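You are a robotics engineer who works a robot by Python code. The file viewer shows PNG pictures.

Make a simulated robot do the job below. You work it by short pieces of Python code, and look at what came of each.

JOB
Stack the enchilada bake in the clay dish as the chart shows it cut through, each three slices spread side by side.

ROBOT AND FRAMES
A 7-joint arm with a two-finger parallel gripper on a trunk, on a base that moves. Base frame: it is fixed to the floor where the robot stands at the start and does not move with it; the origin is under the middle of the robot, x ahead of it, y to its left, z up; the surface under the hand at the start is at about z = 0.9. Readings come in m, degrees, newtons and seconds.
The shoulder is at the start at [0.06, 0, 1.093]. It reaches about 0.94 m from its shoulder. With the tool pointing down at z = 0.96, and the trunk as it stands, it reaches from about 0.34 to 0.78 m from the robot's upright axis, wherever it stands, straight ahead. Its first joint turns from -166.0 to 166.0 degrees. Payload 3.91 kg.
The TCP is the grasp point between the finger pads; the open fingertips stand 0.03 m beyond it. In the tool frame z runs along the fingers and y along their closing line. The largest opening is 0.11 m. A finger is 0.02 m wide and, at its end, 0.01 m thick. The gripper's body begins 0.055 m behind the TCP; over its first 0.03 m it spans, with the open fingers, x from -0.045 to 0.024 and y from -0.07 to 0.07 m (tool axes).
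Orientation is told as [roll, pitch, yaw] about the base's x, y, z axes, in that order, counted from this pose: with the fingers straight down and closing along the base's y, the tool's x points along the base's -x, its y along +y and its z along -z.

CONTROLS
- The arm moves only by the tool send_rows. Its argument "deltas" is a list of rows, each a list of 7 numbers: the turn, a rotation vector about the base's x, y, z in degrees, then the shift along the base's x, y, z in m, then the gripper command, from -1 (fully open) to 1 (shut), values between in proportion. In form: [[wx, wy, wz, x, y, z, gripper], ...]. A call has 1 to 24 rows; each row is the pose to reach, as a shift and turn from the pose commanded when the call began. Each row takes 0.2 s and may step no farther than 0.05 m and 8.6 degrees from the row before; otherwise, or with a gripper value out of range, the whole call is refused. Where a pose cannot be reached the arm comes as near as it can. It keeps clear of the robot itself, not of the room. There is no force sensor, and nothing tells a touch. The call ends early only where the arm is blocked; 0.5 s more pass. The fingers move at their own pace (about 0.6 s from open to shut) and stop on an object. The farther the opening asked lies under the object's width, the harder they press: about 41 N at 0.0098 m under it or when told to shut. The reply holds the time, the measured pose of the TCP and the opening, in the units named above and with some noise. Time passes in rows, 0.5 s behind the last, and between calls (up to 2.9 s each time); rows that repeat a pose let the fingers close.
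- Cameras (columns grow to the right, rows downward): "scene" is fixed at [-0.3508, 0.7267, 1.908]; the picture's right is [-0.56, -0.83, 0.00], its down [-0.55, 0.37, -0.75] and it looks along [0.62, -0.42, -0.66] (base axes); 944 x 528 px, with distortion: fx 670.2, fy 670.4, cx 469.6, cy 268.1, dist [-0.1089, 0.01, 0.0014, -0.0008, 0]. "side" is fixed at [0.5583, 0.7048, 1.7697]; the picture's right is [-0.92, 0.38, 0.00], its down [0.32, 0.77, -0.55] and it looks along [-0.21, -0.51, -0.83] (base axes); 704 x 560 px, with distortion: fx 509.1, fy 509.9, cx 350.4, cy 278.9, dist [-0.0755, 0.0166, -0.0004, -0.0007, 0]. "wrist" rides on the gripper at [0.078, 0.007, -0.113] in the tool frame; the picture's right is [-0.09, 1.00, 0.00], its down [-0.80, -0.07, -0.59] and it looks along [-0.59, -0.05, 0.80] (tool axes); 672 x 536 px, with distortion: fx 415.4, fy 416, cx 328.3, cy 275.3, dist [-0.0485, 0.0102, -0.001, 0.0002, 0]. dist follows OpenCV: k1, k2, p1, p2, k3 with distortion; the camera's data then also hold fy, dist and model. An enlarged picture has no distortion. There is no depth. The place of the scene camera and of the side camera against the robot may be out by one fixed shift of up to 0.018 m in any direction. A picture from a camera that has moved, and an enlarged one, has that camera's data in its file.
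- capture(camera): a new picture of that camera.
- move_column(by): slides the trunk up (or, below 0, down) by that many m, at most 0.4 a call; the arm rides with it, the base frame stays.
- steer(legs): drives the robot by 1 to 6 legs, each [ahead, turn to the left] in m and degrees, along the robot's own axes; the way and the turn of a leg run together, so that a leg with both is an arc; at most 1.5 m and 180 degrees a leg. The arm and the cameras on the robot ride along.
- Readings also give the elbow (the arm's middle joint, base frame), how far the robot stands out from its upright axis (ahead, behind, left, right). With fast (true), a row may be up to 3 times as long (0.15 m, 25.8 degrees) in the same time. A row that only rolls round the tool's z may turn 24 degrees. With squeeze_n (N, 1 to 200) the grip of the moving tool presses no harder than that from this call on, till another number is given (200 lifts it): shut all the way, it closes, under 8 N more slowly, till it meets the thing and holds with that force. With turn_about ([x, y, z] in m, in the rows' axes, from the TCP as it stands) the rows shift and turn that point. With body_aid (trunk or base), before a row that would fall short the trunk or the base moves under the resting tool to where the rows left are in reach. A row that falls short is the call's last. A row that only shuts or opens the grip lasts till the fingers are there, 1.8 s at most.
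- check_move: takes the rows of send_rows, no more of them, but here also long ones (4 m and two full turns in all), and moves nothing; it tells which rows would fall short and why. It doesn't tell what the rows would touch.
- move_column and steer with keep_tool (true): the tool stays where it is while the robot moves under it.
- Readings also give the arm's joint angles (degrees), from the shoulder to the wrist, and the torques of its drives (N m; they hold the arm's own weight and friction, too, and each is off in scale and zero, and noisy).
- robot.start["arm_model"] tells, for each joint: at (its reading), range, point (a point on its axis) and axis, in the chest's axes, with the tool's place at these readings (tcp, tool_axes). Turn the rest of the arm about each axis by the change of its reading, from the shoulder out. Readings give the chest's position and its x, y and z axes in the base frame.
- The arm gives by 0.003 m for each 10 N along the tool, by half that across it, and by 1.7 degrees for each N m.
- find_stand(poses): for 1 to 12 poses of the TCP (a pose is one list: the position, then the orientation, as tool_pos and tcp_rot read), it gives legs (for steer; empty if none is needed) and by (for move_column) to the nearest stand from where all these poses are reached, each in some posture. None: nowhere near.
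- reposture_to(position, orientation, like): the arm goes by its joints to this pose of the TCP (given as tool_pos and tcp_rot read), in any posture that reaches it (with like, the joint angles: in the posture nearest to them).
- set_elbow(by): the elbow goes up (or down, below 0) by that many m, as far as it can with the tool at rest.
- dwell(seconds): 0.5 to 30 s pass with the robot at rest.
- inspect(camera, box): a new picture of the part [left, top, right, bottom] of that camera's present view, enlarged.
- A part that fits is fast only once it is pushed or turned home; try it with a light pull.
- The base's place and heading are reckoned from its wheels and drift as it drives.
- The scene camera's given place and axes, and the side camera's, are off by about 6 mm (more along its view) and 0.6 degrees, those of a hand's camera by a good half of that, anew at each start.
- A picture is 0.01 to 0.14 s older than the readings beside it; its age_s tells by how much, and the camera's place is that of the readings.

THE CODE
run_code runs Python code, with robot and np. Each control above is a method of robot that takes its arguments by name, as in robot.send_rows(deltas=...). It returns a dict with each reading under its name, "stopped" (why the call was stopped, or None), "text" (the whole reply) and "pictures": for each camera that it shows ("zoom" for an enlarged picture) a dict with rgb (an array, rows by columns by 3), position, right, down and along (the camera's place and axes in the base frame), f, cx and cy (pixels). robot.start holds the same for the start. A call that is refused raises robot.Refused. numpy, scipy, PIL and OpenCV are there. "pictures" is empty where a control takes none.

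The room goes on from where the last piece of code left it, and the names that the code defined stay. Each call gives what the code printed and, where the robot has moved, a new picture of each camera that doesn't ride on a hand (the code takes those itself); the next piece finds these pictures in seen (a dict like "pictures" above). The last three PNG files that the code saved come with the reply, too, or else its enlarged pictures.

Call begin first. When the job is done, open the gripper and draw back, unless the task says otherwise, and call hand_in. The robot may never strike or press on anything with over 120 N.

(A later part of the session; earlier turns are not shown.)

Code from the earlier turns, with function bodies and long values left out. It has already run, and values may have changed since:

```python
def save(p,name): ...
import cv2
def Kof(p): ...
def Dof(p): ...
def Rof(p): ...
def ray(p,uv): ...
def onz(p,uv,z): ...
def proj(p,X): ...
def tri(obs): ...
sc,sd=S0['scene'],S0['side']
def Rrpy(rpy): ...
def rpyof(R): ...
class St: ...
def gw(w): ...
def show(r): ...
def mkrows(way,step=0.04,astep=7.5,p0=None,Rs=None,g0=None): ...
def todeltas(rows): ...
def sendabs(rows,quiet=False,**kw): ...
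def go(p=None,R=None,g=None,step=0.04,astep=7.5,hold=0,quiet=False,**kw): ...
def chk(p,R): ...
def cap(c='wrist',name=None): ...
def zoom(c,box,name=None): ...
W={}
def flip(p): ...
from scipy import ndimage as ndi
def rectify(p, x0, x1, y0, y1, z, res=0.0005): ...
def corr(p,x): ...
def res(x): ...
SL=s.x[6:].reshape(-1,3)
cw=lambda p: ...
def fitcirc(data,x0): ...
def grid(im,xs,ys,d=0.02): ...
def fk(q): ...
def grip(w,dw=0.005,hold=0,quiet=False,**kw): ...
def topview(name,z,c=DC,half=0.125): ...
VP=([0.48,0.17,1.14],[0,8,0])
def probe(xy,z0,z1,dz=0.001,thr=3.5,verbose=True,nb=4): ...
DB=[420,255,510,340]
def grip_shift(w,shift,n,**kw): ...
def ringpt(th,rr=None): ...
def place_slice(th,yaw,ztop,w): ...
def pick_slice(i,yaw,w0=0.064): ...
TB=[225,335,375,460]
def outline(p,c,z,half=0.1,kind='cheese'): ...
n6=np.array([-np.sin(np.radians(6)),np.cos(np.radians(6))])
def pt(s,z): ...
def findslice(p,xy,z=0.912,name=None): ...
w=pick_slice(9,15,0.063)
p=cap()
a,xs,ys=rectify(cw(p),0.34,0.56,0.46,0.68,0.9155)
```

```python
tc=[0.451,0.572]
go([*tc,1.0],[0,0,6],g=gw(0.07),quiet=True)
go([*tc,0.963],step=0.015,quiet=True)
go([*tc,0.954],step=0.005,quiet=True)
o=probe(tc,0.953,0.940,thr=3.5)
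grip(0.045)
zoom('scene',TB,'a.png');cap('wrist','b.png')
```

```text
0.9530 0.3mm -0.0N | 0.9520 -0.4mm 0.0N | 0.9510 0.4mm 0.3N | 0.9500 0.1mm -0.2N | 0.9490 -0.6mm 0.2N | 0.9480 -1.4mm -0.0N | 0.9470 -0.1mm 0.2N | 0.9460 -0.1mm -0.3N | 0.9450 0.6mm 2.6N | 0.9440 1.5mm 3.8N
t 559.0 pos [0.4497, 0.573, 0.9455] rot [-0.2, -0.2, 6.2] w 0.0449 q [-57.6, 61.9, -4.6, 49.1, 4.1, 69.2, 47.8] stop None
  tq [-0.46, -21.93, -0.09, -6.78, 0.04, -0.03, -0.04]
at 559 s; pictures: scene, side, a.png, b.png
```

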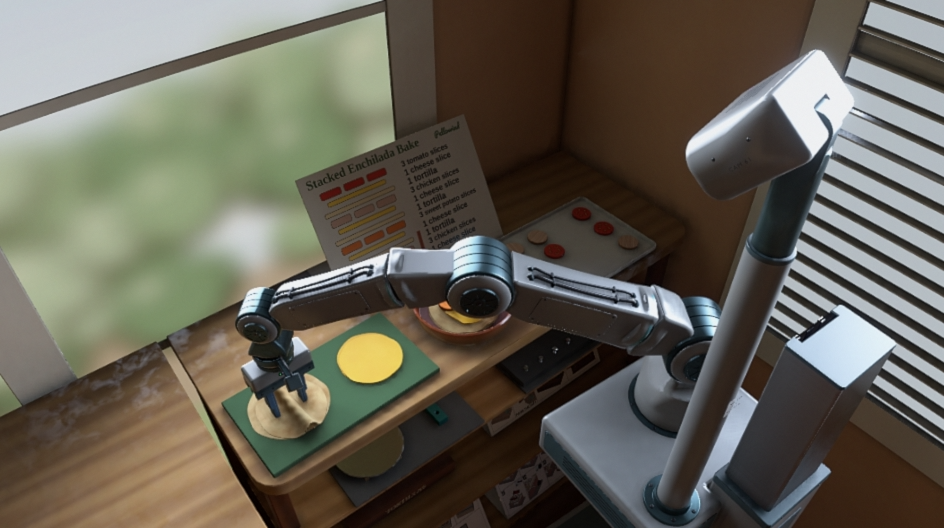

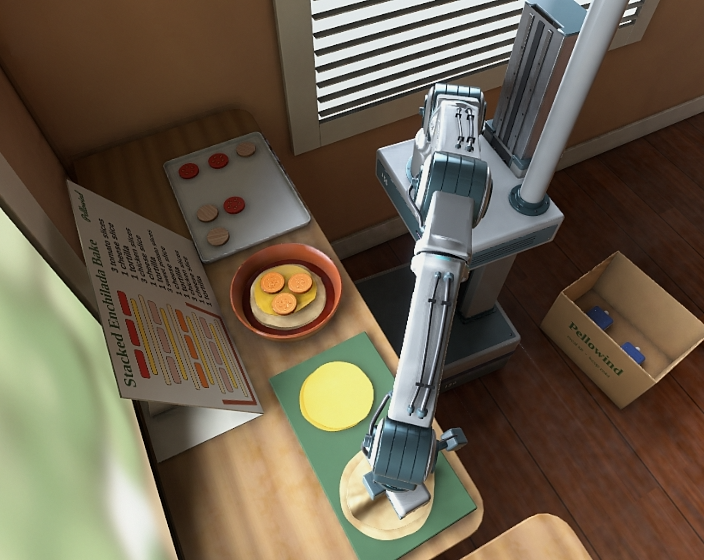

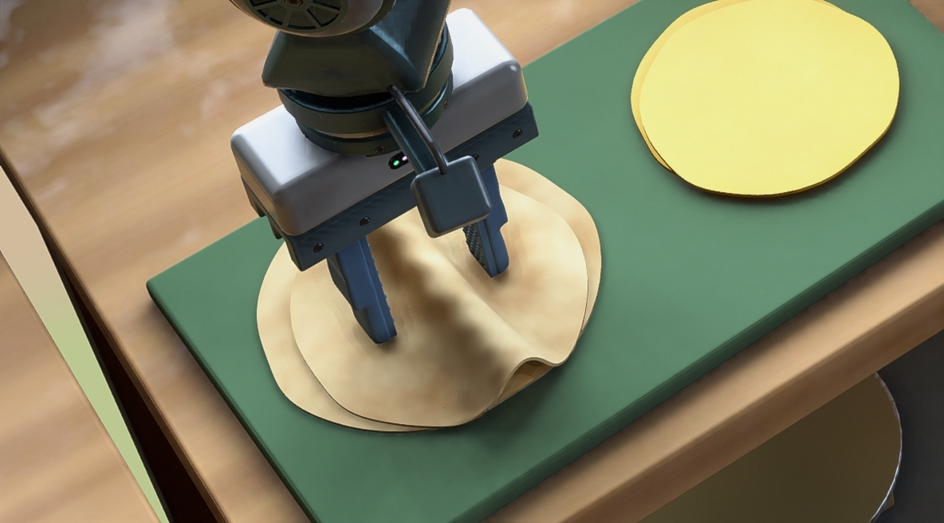

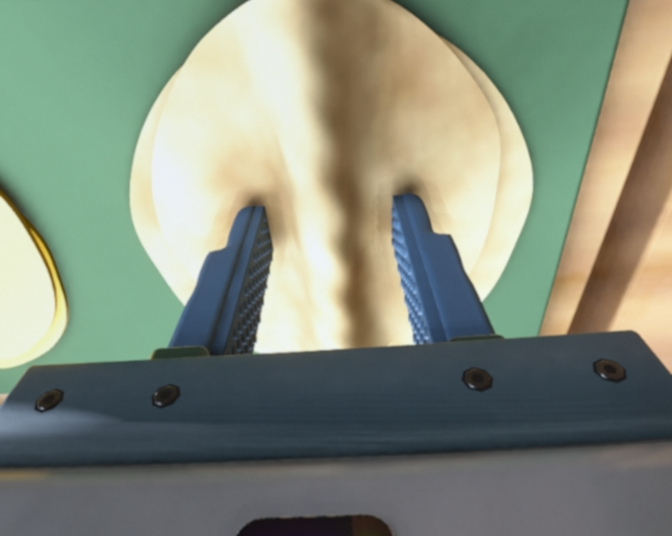

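```python
grip(0.010)
grip(0.002,dw=0.004,hold=2)
go([*tc,0.968],step=0.005,quiet=True)
r=go([*tc,1.04],step=0.01)
zoom('scene',[215,305,385,460],'a.png')
assert 0.0025<r['grip_width']<0.0045
PC=np.array([0.4885,0.168])
go([0.455,0.55,1.075],step=0.015,quiet=True)
go([*PC,1.075],step=0.02,quiet=True)
go([*PC,1.008],step=0.01)
zoom('scene',DB,'b.png');cap('wrist','c.png')
```

```text
t 561.9 pos [0.4493, 0.5741, 0.944] rot [0.1, 0.0, 6.2] w 0.01 q [-57.4, 61.6, -4.4, 49.6, 4.4, 68.8, 47.6] stop None
  tq [-0.67, -21.24, -0.2, -6.72, 0.03, 0.14, -0.04]
t 563.3 pos [0.4493, 0.5743, 0.944] rot [0.3, 0.0, 6.1] w 0.0032 q [-57.5, 61.6, -4.4, 49.6, 4.3, 68.7, 47.6] stop None
  tq [-0.59, -21.32, -0.36, -6.27, 0.06, 0.08, 0.06]
t 566.6 pos [0.4504, 0.5726, 1.0403] rot [0.2, 0.0, 6.1] w 0.0032 q [-57.2, 57.6, -4.4, 41.9, 3.9, 80.4, 48.0] stop None
t 575.1 pos [0.4883, 0.1671, 1.0054] rot [0.2, 0.0, 6.1] w 0.0032 q [-30.0, 23.1, -10.7, 111.4, 6.1, 46.0, 9.8] stop None
at 575 s; pictures: scene, side, a.png, b.png, c.png
```

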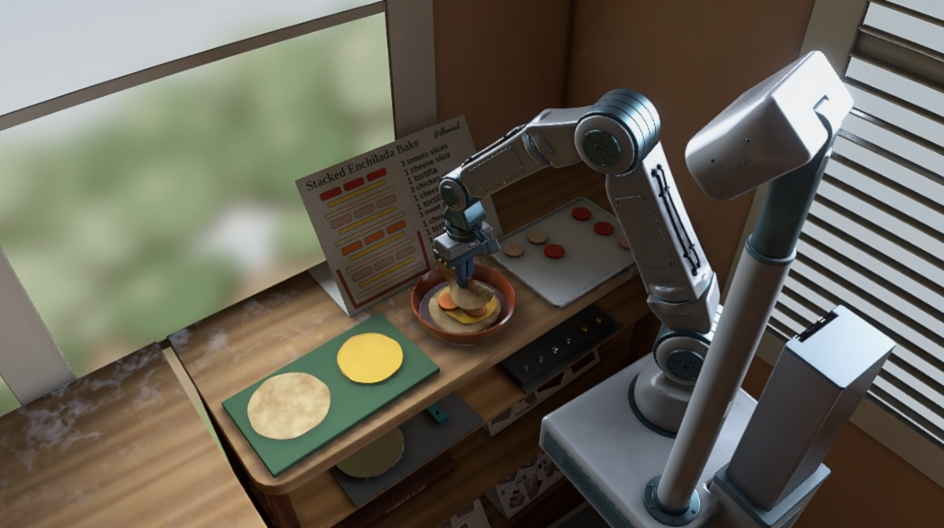

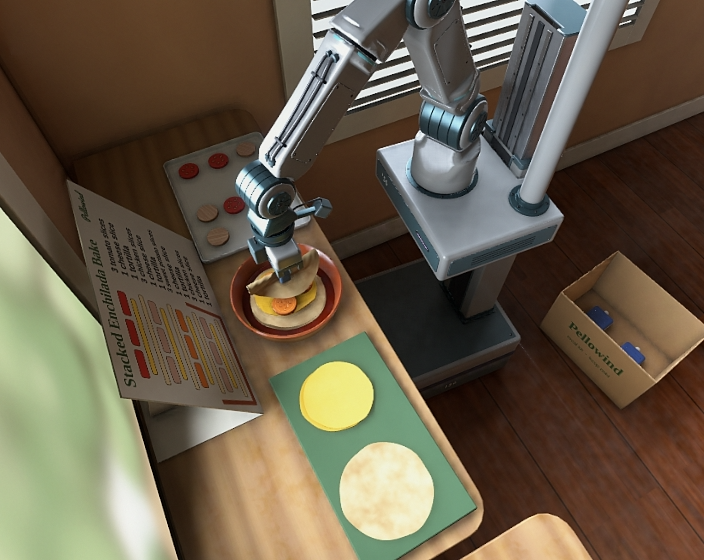

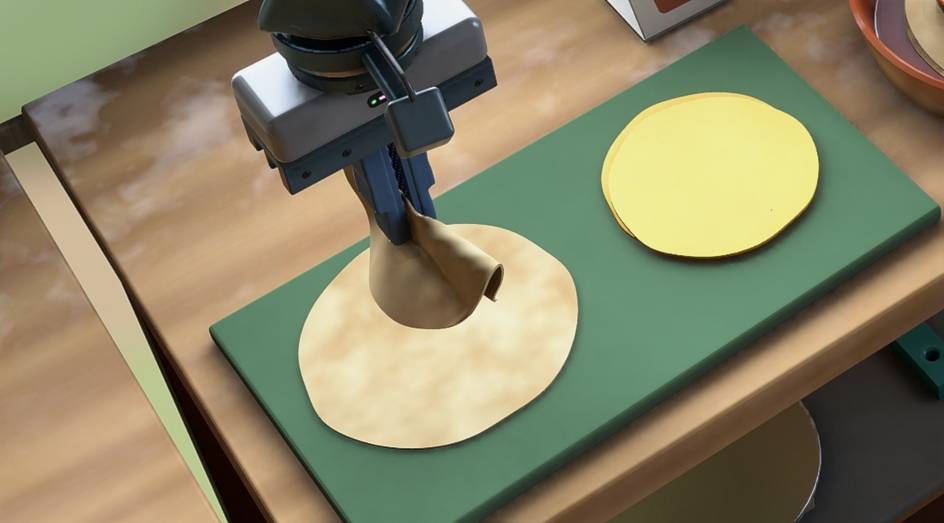

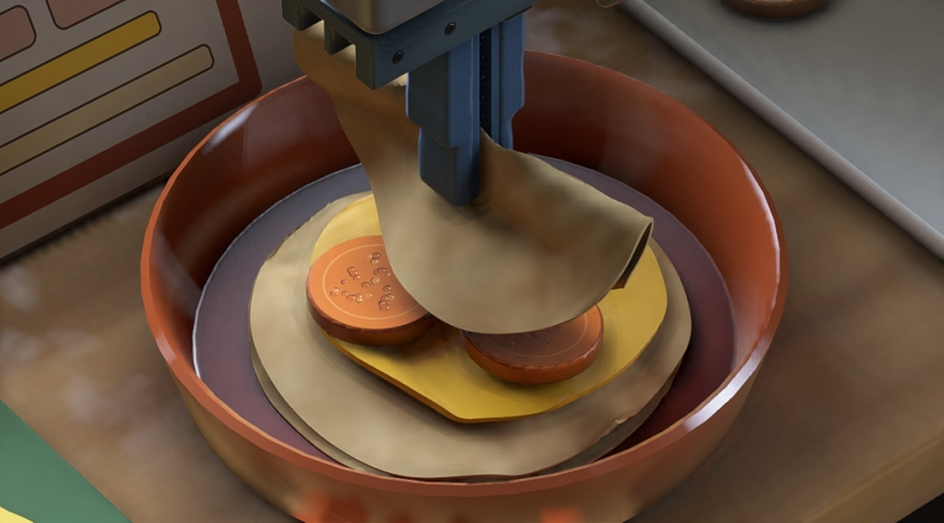

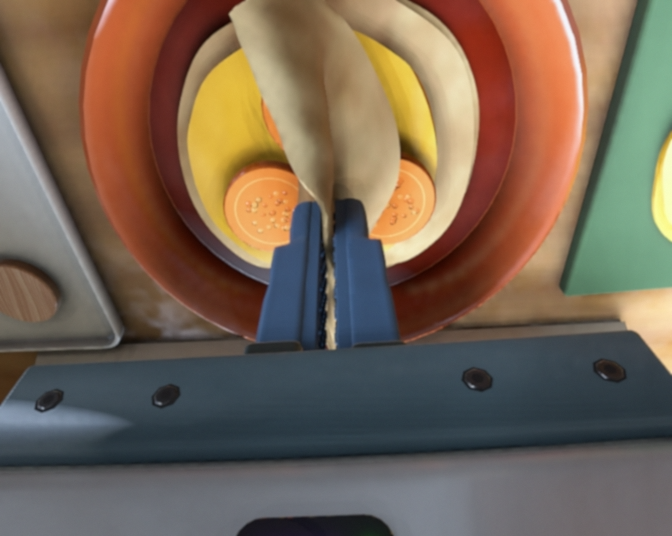

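```python
go([*PC,1.04],step=0.01,quiet=True)
go([*PC,1.04],[0,0,-42],astep=5)
c=proj(sc,[*PC,1.01]);zoom('scene',[c[0]-45,c[1]-35,c[0]+45,c[1]+40],'a.png')
cap('wrist','c.png')
```

```text
t 579.1 pos [0.4875, 0.1682, 1.0386] rot [0.1, 0.1, -41.9] w 0.0031 q [-39.7, 21.3, -22.3, 109.5, 10.4, 51.1, 54.2] stop None
at 579 s; pictures: scene, side, a.png, c.png
```

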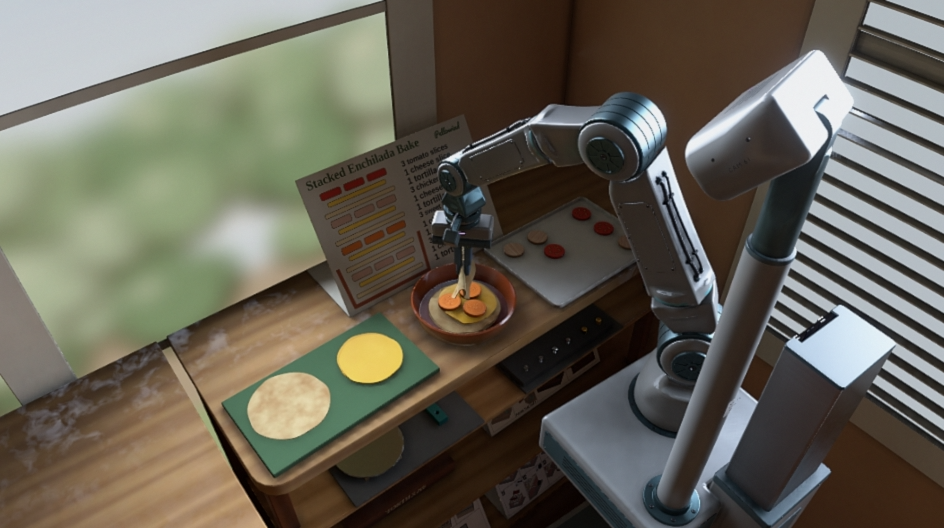

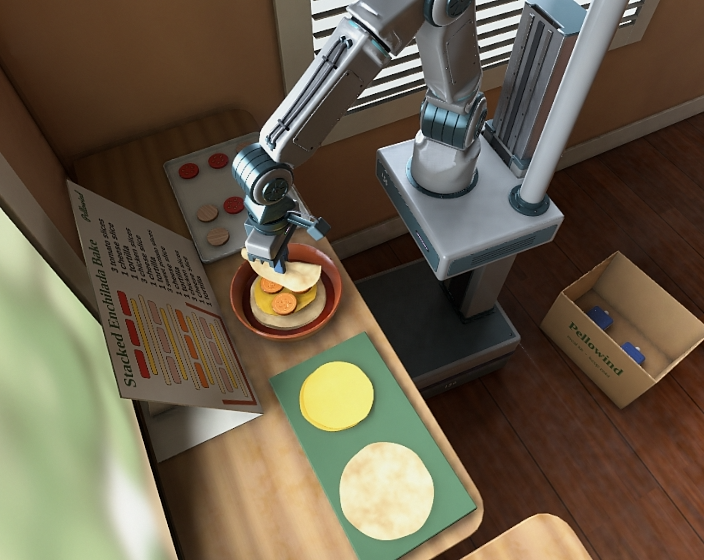

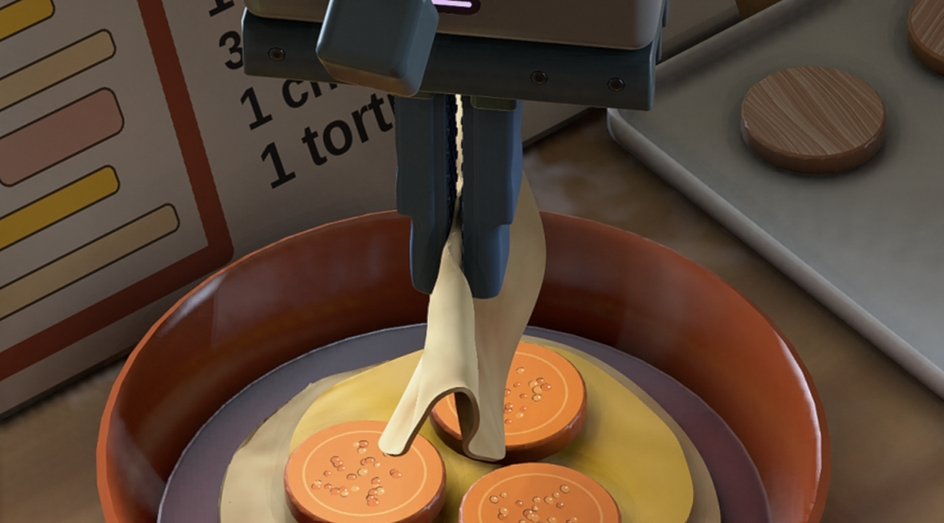

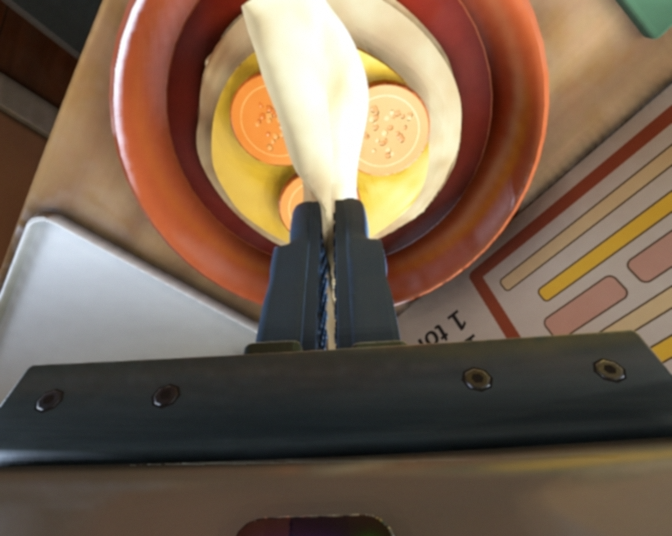

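```python
go([*PC,1.04],[0,0,6],astep=5,quiet=True)
go(pt(-0.010,1.010),step=0.008,quiet=True)
go(pt(-0.010,1.003),step=0.003,quiet=True)
cap('wrist','a.png')
sendabs(mkrows([(pt(-0.008,0.999),None,None),(pt(0.0,0.992),None,None)],step=0.0025))
zoom('scene',DB,'b.png');cap('wrist','c.png')
```

```text
t 586.2 pos [0.4888, 0.168, 0.9921] rot [0.1, 0.0, 5.8] w 0.0031 q [-30.5, 24.7, -11.1, 112.1, 6.8, 43.9, 9.6] stop None
at 586 s; pictures: scene, side, a.png, b.png, c.png
```

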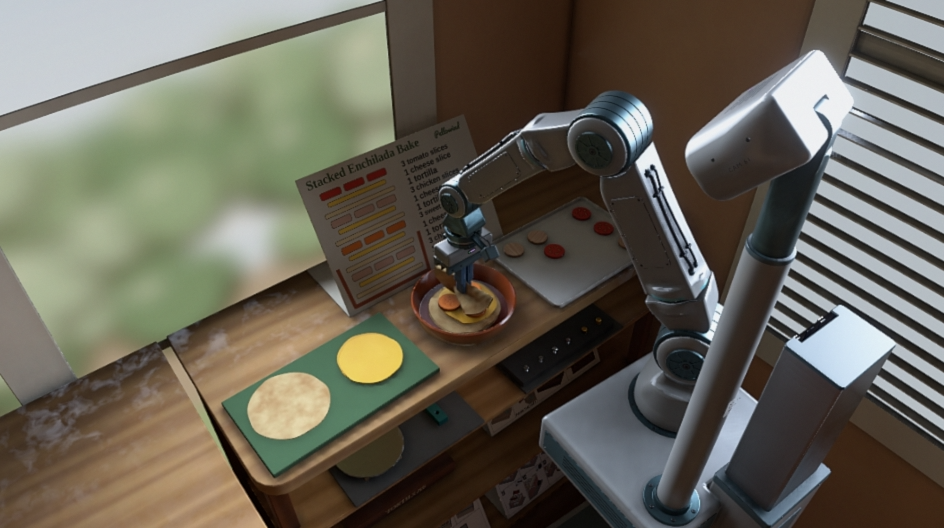

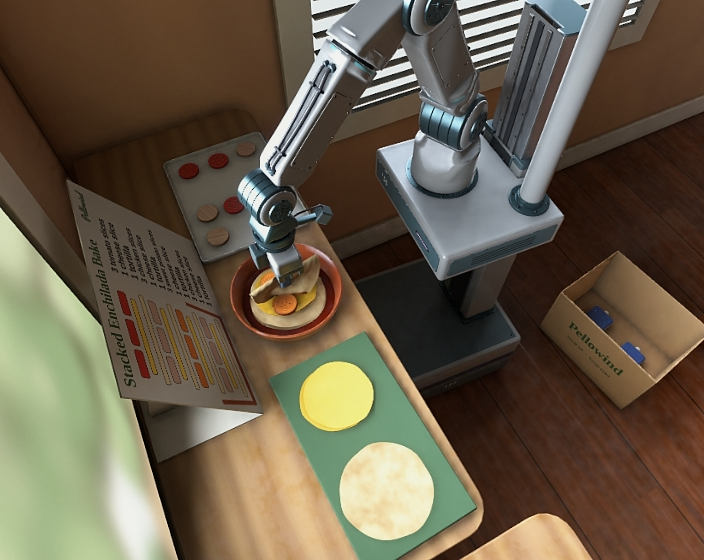

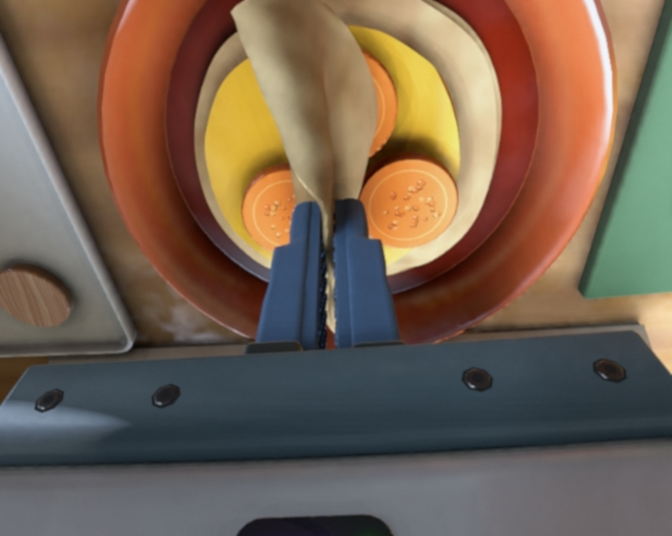

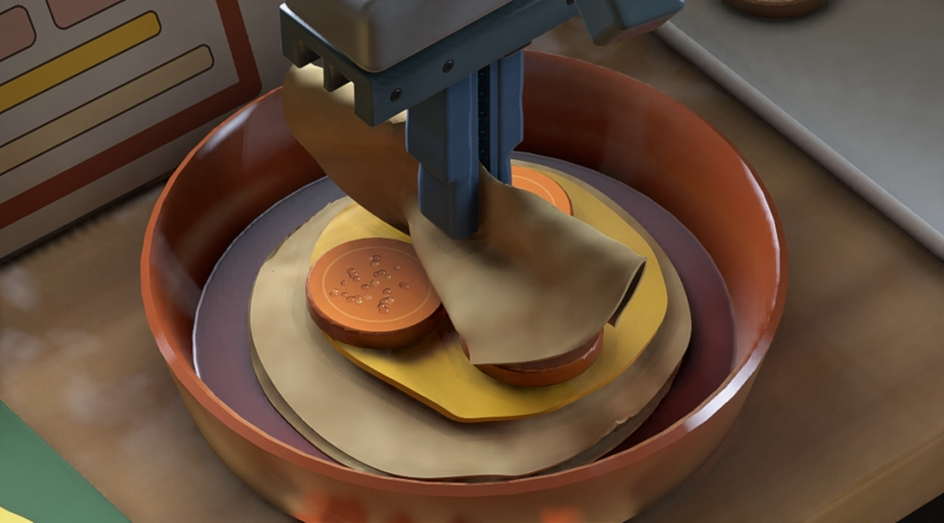

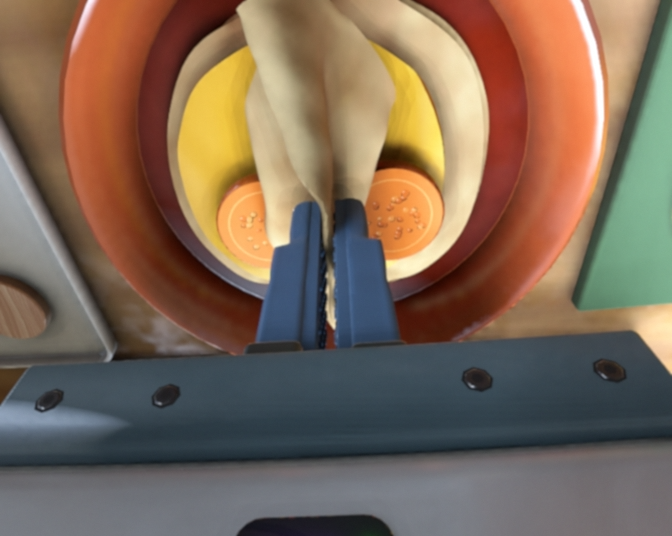

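```python
go(pt(0.0,1.012),step=0.004)
def ptx(s,dx,z): return [*(PC+n6*s+np.array([n6[1],-n6[0]])*dx),z]
go(ptx(0.003,0.010,1.012),step=0.004)
zoom('scene',DB,'b.png');cap('wrist','c.png');zoom('side',[230,240,345,340],'a.png')
```

```text
t 587.6 pos [0.4879, 0.1685, 1.0119] rot [0.1, -0.1, 5.8] w 0.0031 q [-30.7, 22.8, -11.4, 111.2, 6.2, 46.6, 10.1] stop None
t 588.6 pos [0.4981, 0.1712, 1.0123] rot [0.1, -0.1, 5.8] w 0.0031 q [-30.5, 24.0, -11.3, 109.0, 6.3, 47.6, 10.1] stop None
at 589 s; pictures: scene, side, b.png, c.png, a.png
```

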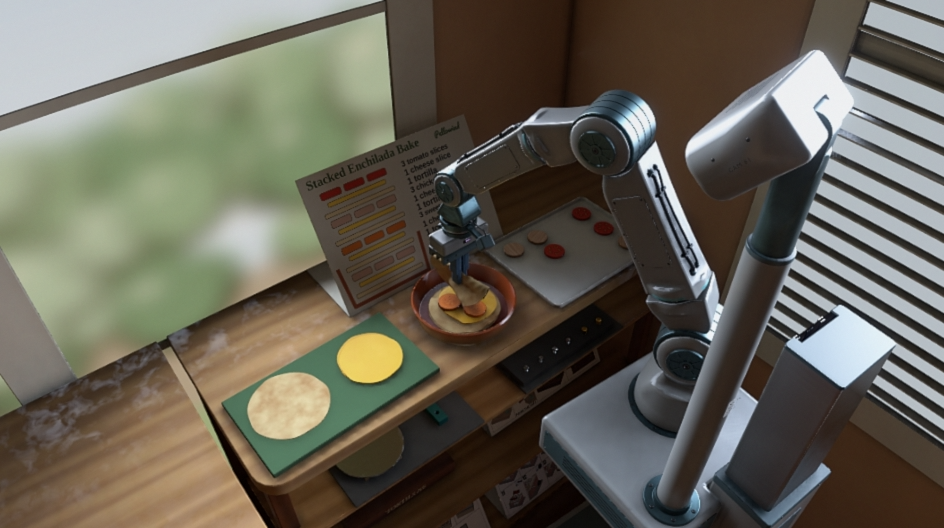

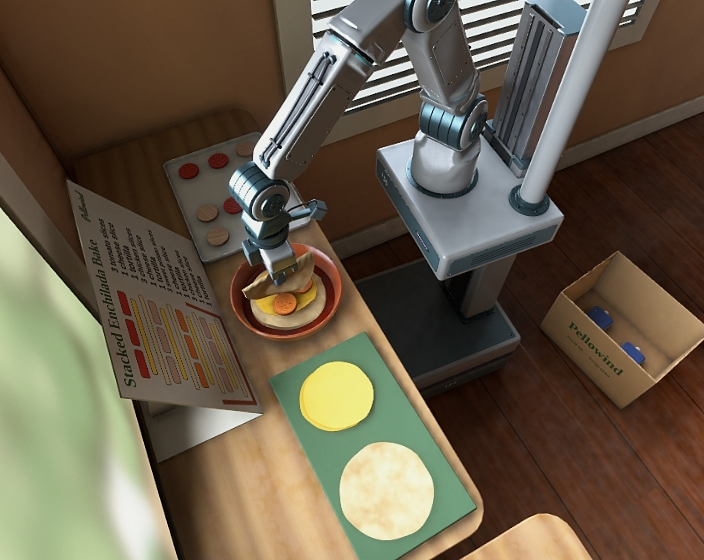

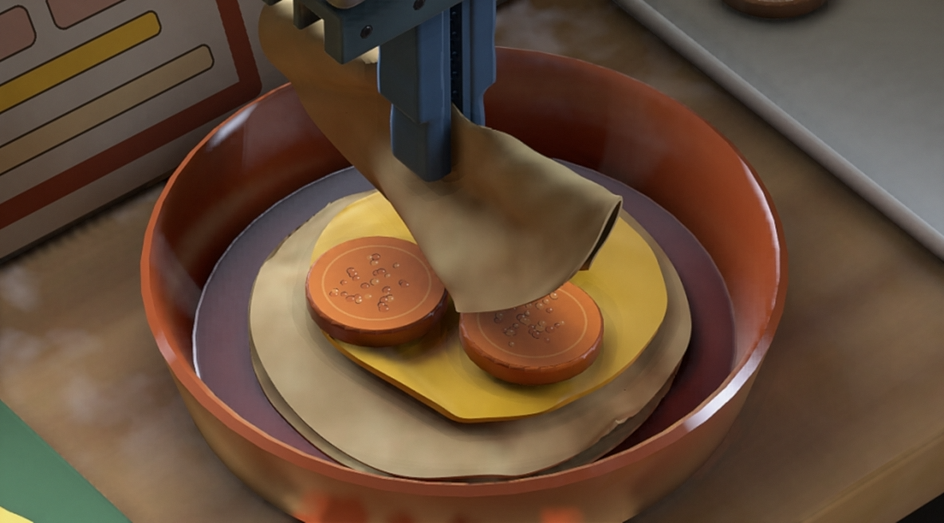

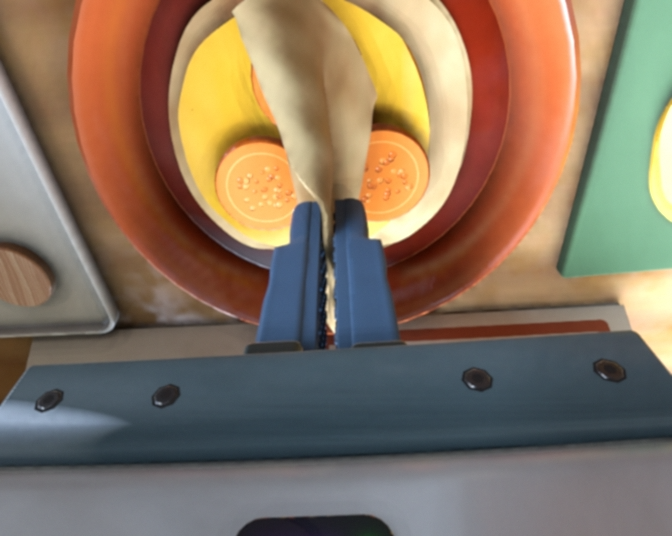

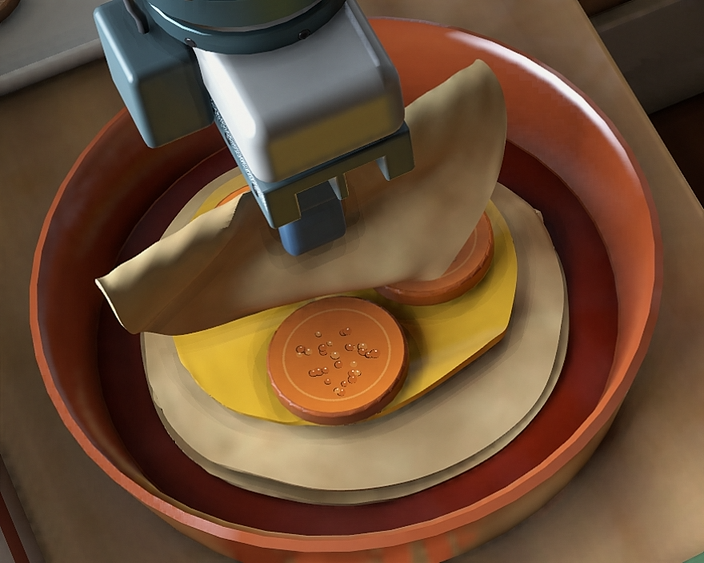

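```python
go(ptx(0.004,0.010,0.999),step=0.003)
cap('wrist','a.png')
go(ptx(0.001,0.008,0.990),step=0.002)
zoom('scene',DB,'b.png');cap('wrist','c.png')
```

```text
t 589.9 pos [0.4988, 0.1725, 0.9992] rot [0.1, 0.0, 5.8] w 0.0031 q [-30.4, 25.3, -11.0, 109.6, 6.6, 45.8, 10.0] stop None
t 591.5 pos [0.4952, 0.1702, 0.9871] rot [0.1, -0.1, 5.8] w 0.0031 q [-30.0, 25.8, -10.8, 110.7, 6.9, 44.1, 9.5] stop None
at 592 s; pictures: scene, side, a.png, b.png, c.png
```

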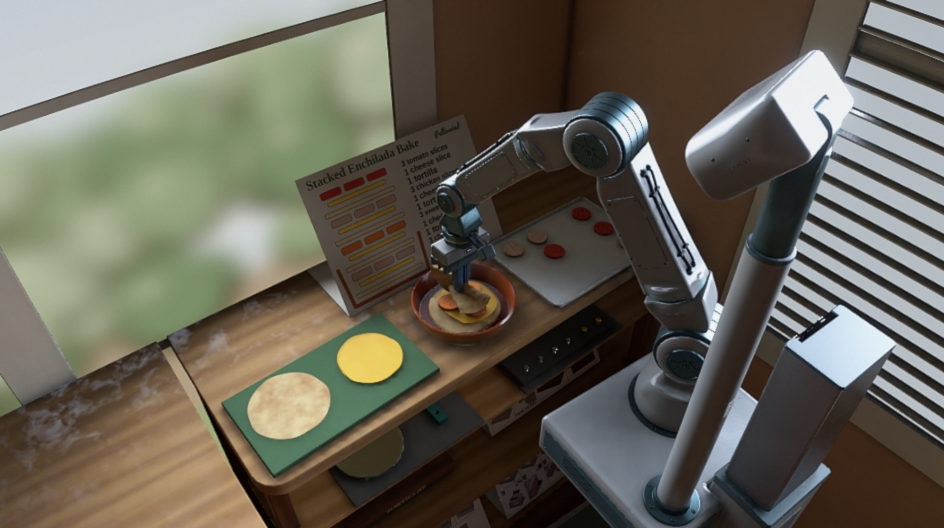

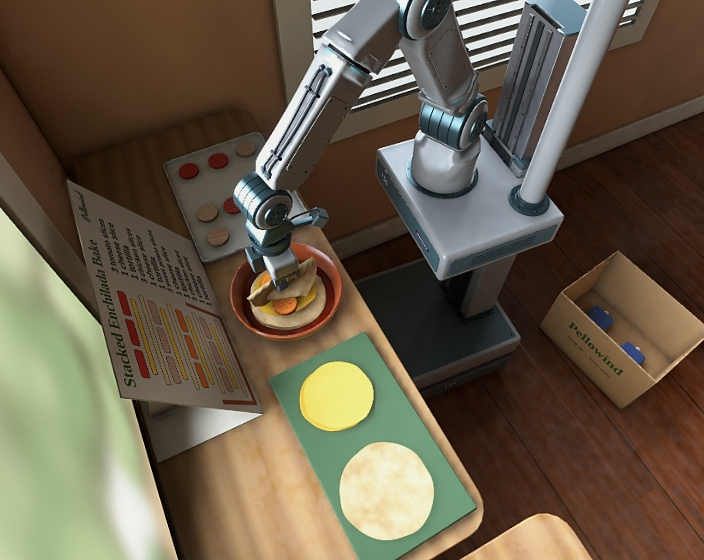

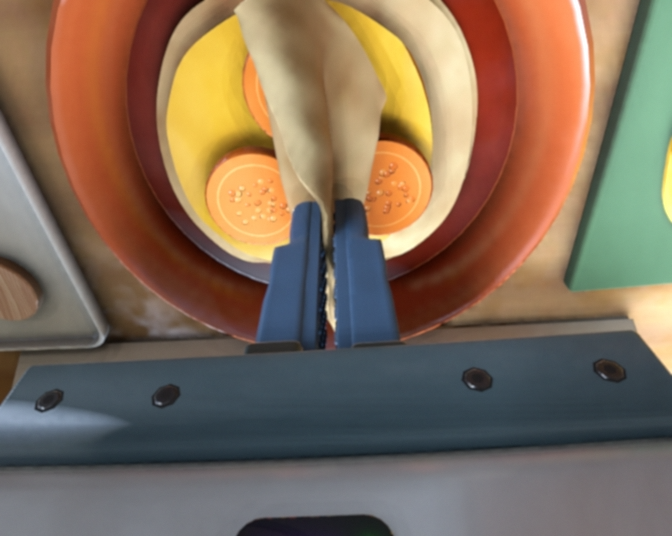

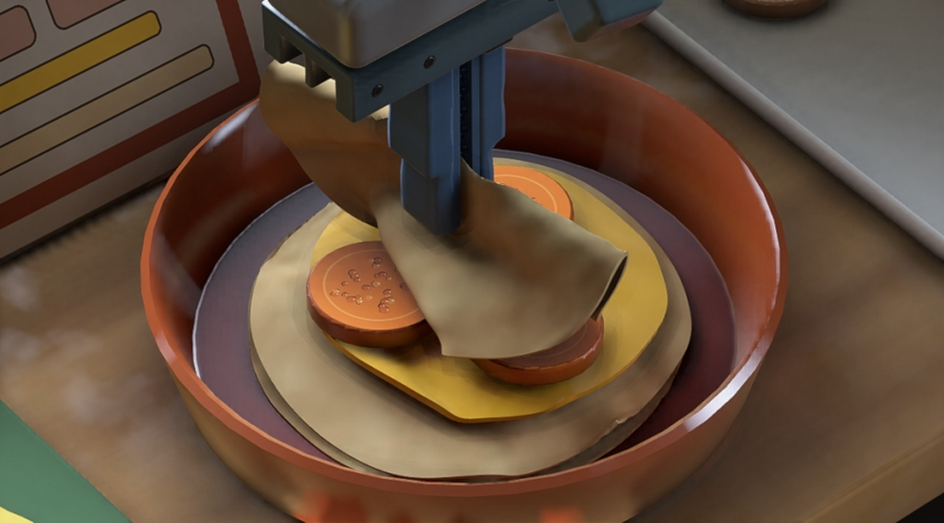

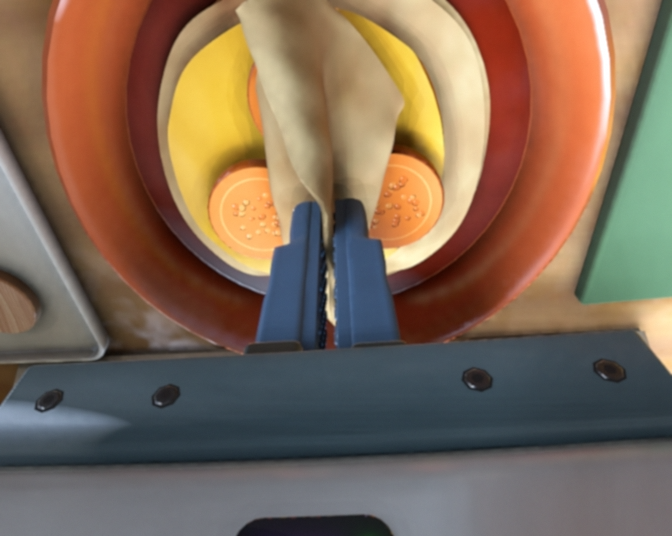

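```python
zoom('side',[240,255,325,325],'a.png');zoom('scene',[432,265,497,320],'b.png');zoom('wrist',[220,0,460,260],'c.png')
```

```text
at 592 s; pictures: a.png, b.png, c.png
```

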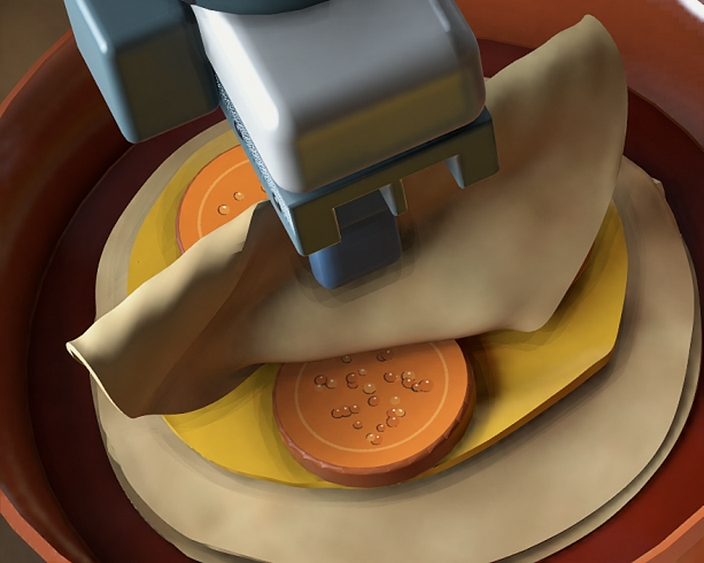

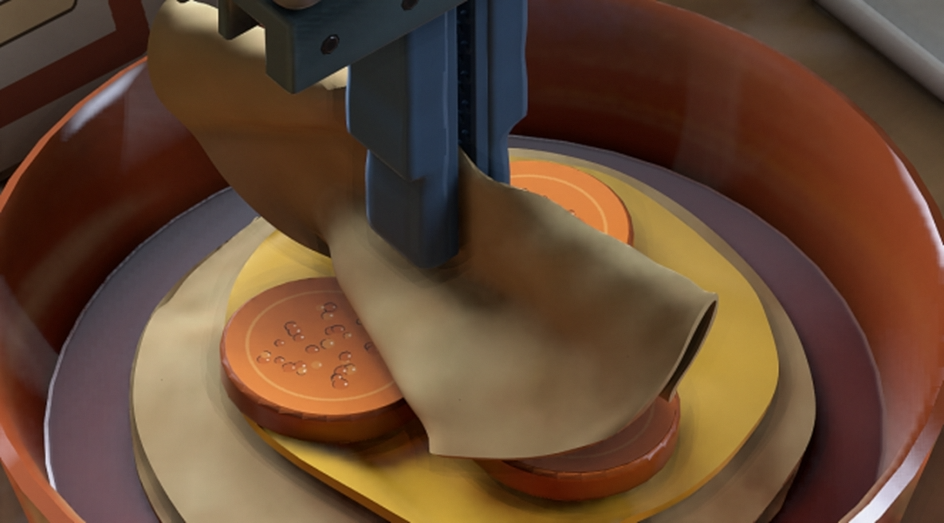

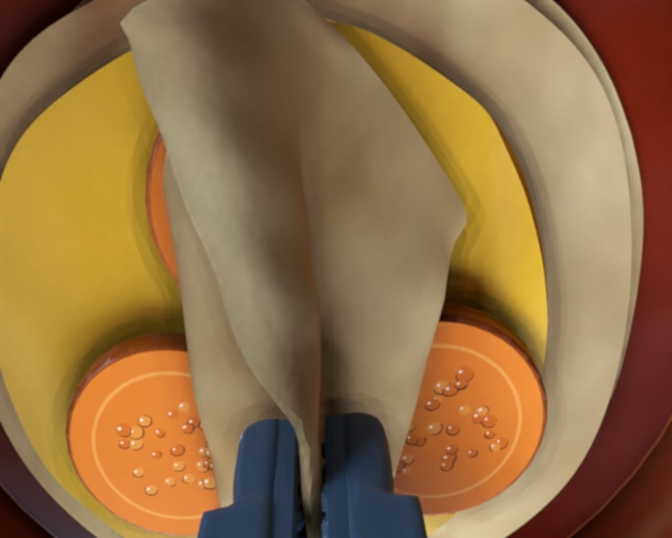

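```python
go(ptx(0.002,0.010,1.012),step=0.004)
cap('wrist','a.png')
def saw(s,dx0,amp,z0,z1,dz,step=0.005):
    way=[];k=0
    for z in np.arange(z0-dz,z1-1e-6,-dz):
        way.append((ptx(s,dx0+amp*(1 if k%2==0 else -1),z),None,None));k+=1
    return sendabs(mkrows(way,step=step))
go(ptx(0.002,0.003,1.005),step=0.004,quiet=True)
saw(0.002,0.010,0.007,1.005,0.990,0.0015)
zoom('scene',DB,'b.png');cap('wrist','c.png')
```

```text
t 593.1 pos [0.4973, 0.1696, 1.0112] rot [0.1, -0.1, 5.8] w 0.0031 q [-30.2, 24.0, -11.1, 109.0, 6.2, 47.5, 10.1] stop None
t 601.2 pos [0.4902, 0.1706, 0.9892] rot [0.1, -0.1, 5.8] w 0.0031 q [-31.5, 25.4, -12.2, 111.5, 7.6, 43.9, 9.2] stop None
at 601 s; pictures: scene, side, a.png, b.png, c.png
```

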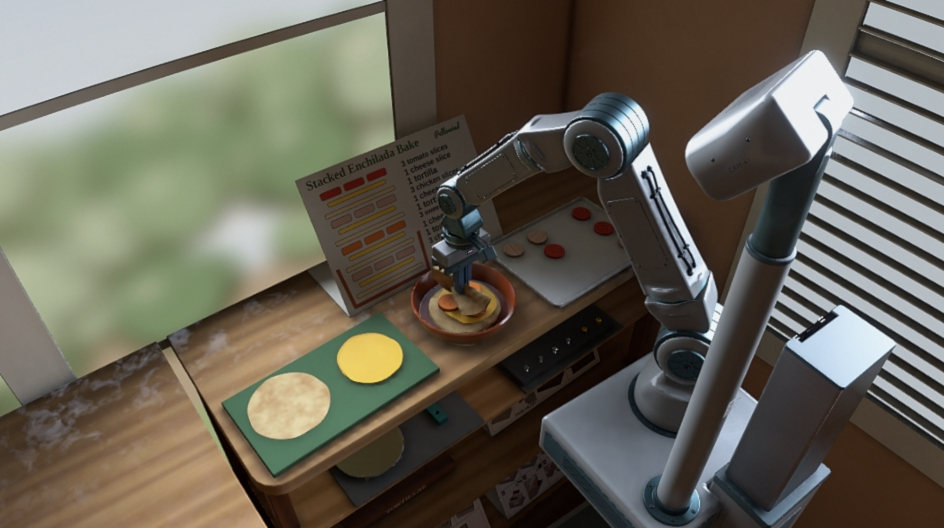

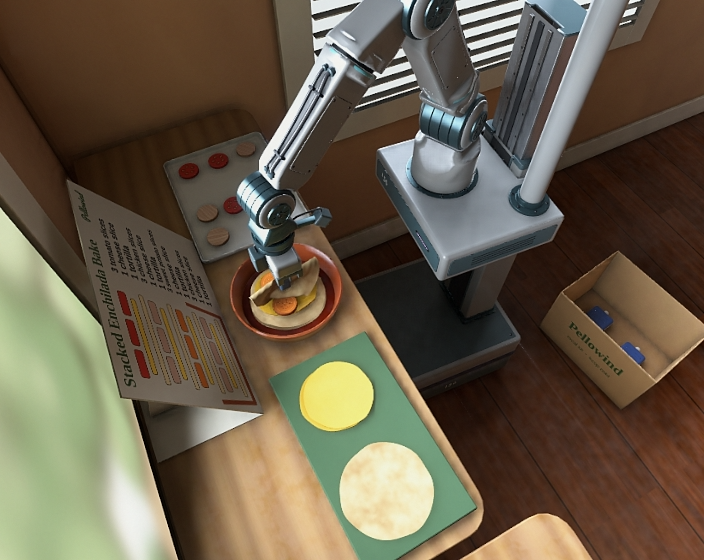

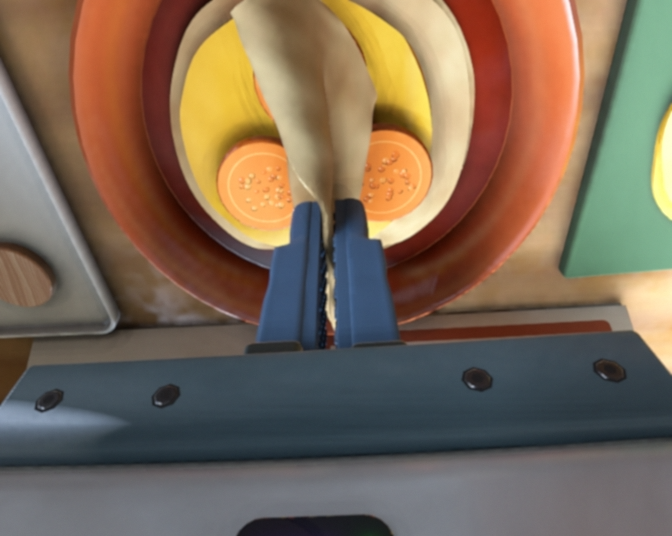

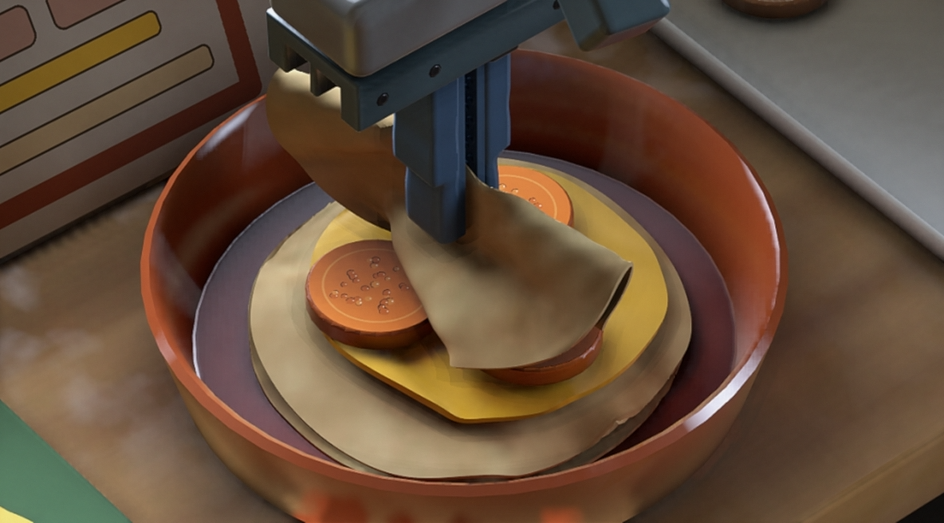

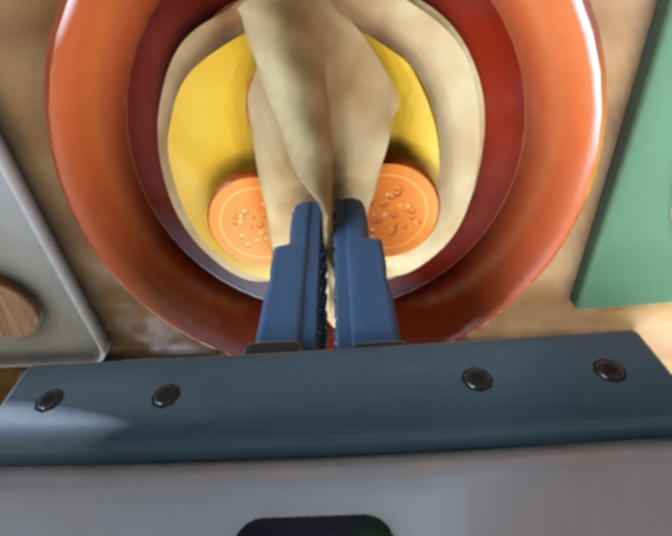

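```python
def tp(s,dx,ztip,roll):
    R=Rrpy([roll,0,6]);tip=np.array(ptx(s,dx,ztip));return (tip-0.03*R[:,2],R,None)
go(ptx(0.002,0.003,1.025),step=0.005,quiet=True)
sendabs(mkrows([tp(0.046,0.012,0.990,-25)],step=0.006,astep=3))
zoom('scene',[410,235,510,335],'b.png');cap('wrist','c.png');zoom('side',[230,240,345,340],'a.png')
```

```text
t 605.6 pos [0.4939, 0.2286, 1.0164] rot [-24.9, 0.0, 5.8] w 0.0031 q [-50.4, 33.3, -19.0, 97.2, -13.2, 63.5, 34.6] stop None
at 606 s; pictures: scene, side, b.png, c.png, a.png
```

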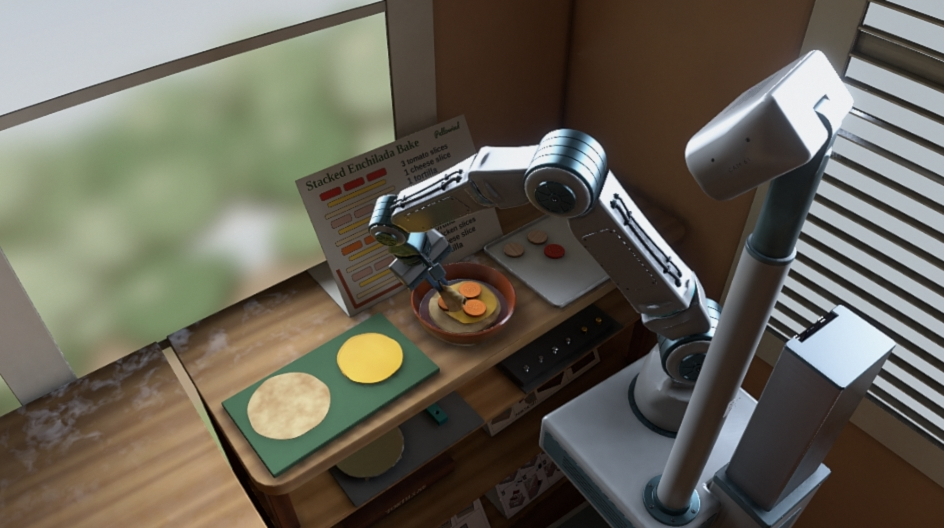

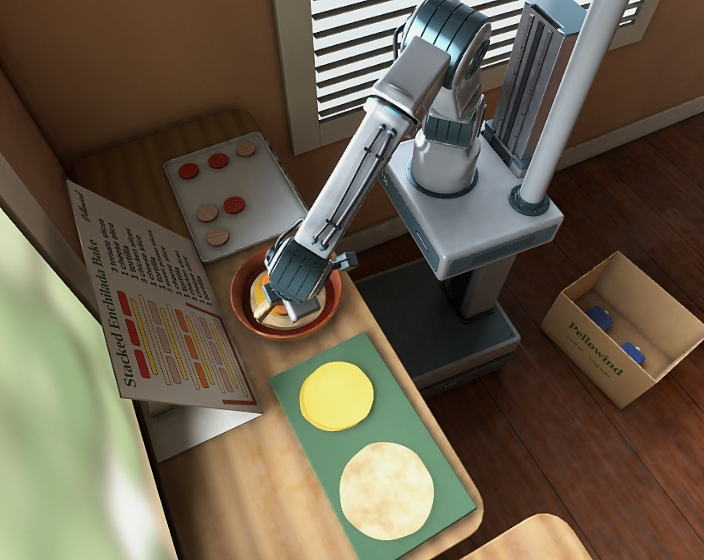

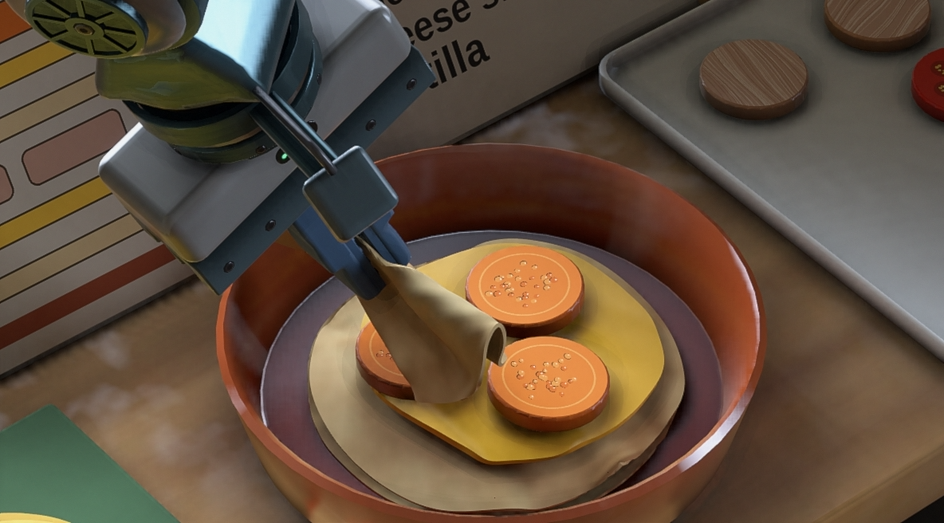

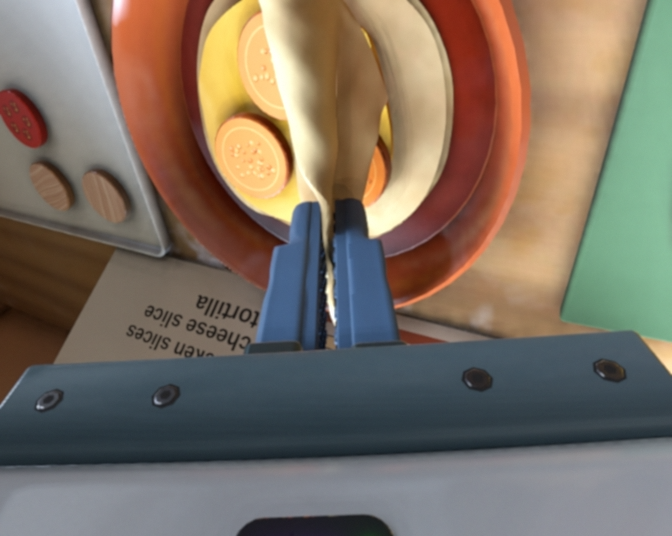

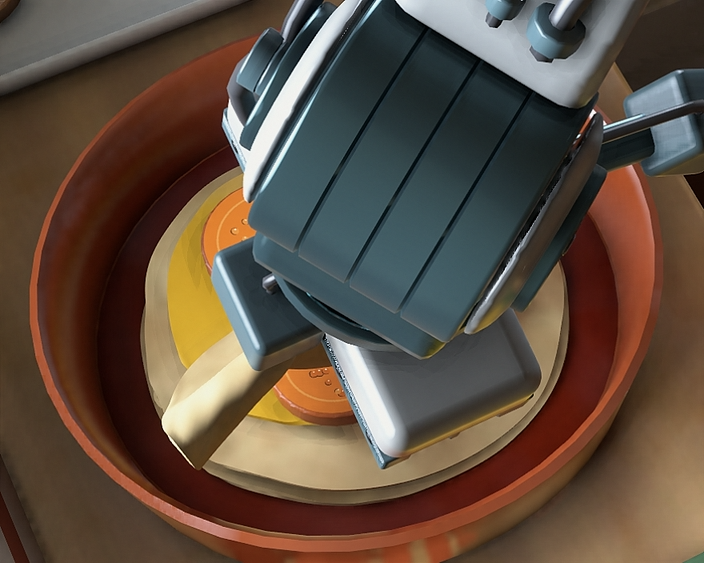

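```python
sendabs(mkrows([tp(0.0,0.012,0.995,0),tp(-0.035,0.012,0.985,27)],step=0.006,astep=3))
sendabs(mkrows([tp(-0.035,0.012,0.974,27)],step=0.003))
zoom('scene',DB,'a.png')
sendabs(mkrows([tp(-0.032,0.012,0.970,27),tp(-0.018,0.012,0.966,27),tp(-0.002,0.012,0.963,27)],step=0.003))
zoom('scene',DB,'b.png');cap('wrist','c.png')
```

```text
t 610.4 pos [0.5044, 0.1212, 1.011] rot [27.0, 0.0, 6.1] w 0.0031 q [-4.2, 24.1, -0.9, 113.1, 36.6, 50.4, -28.2] stop None
t 611.8 pos [0.5046, 0.1217, 0.9999] rot [27.0, 0.0, 6.1] w 0.0031 q [-4.1, 25.2, -0.6, 113.4, 37.2, 49.1, -29.1] stop None
t 615.3 pos [0.5007, 0.1533, 0.99] rot [27.0, 0.0, 6.0] w 0.0031 q [-6.8, 26.3, 1.0, 114.0, 38.5, 45.8, -27.1] stop None
at 616 s; pictures: scene, side, a.png, b.png, c.png
```

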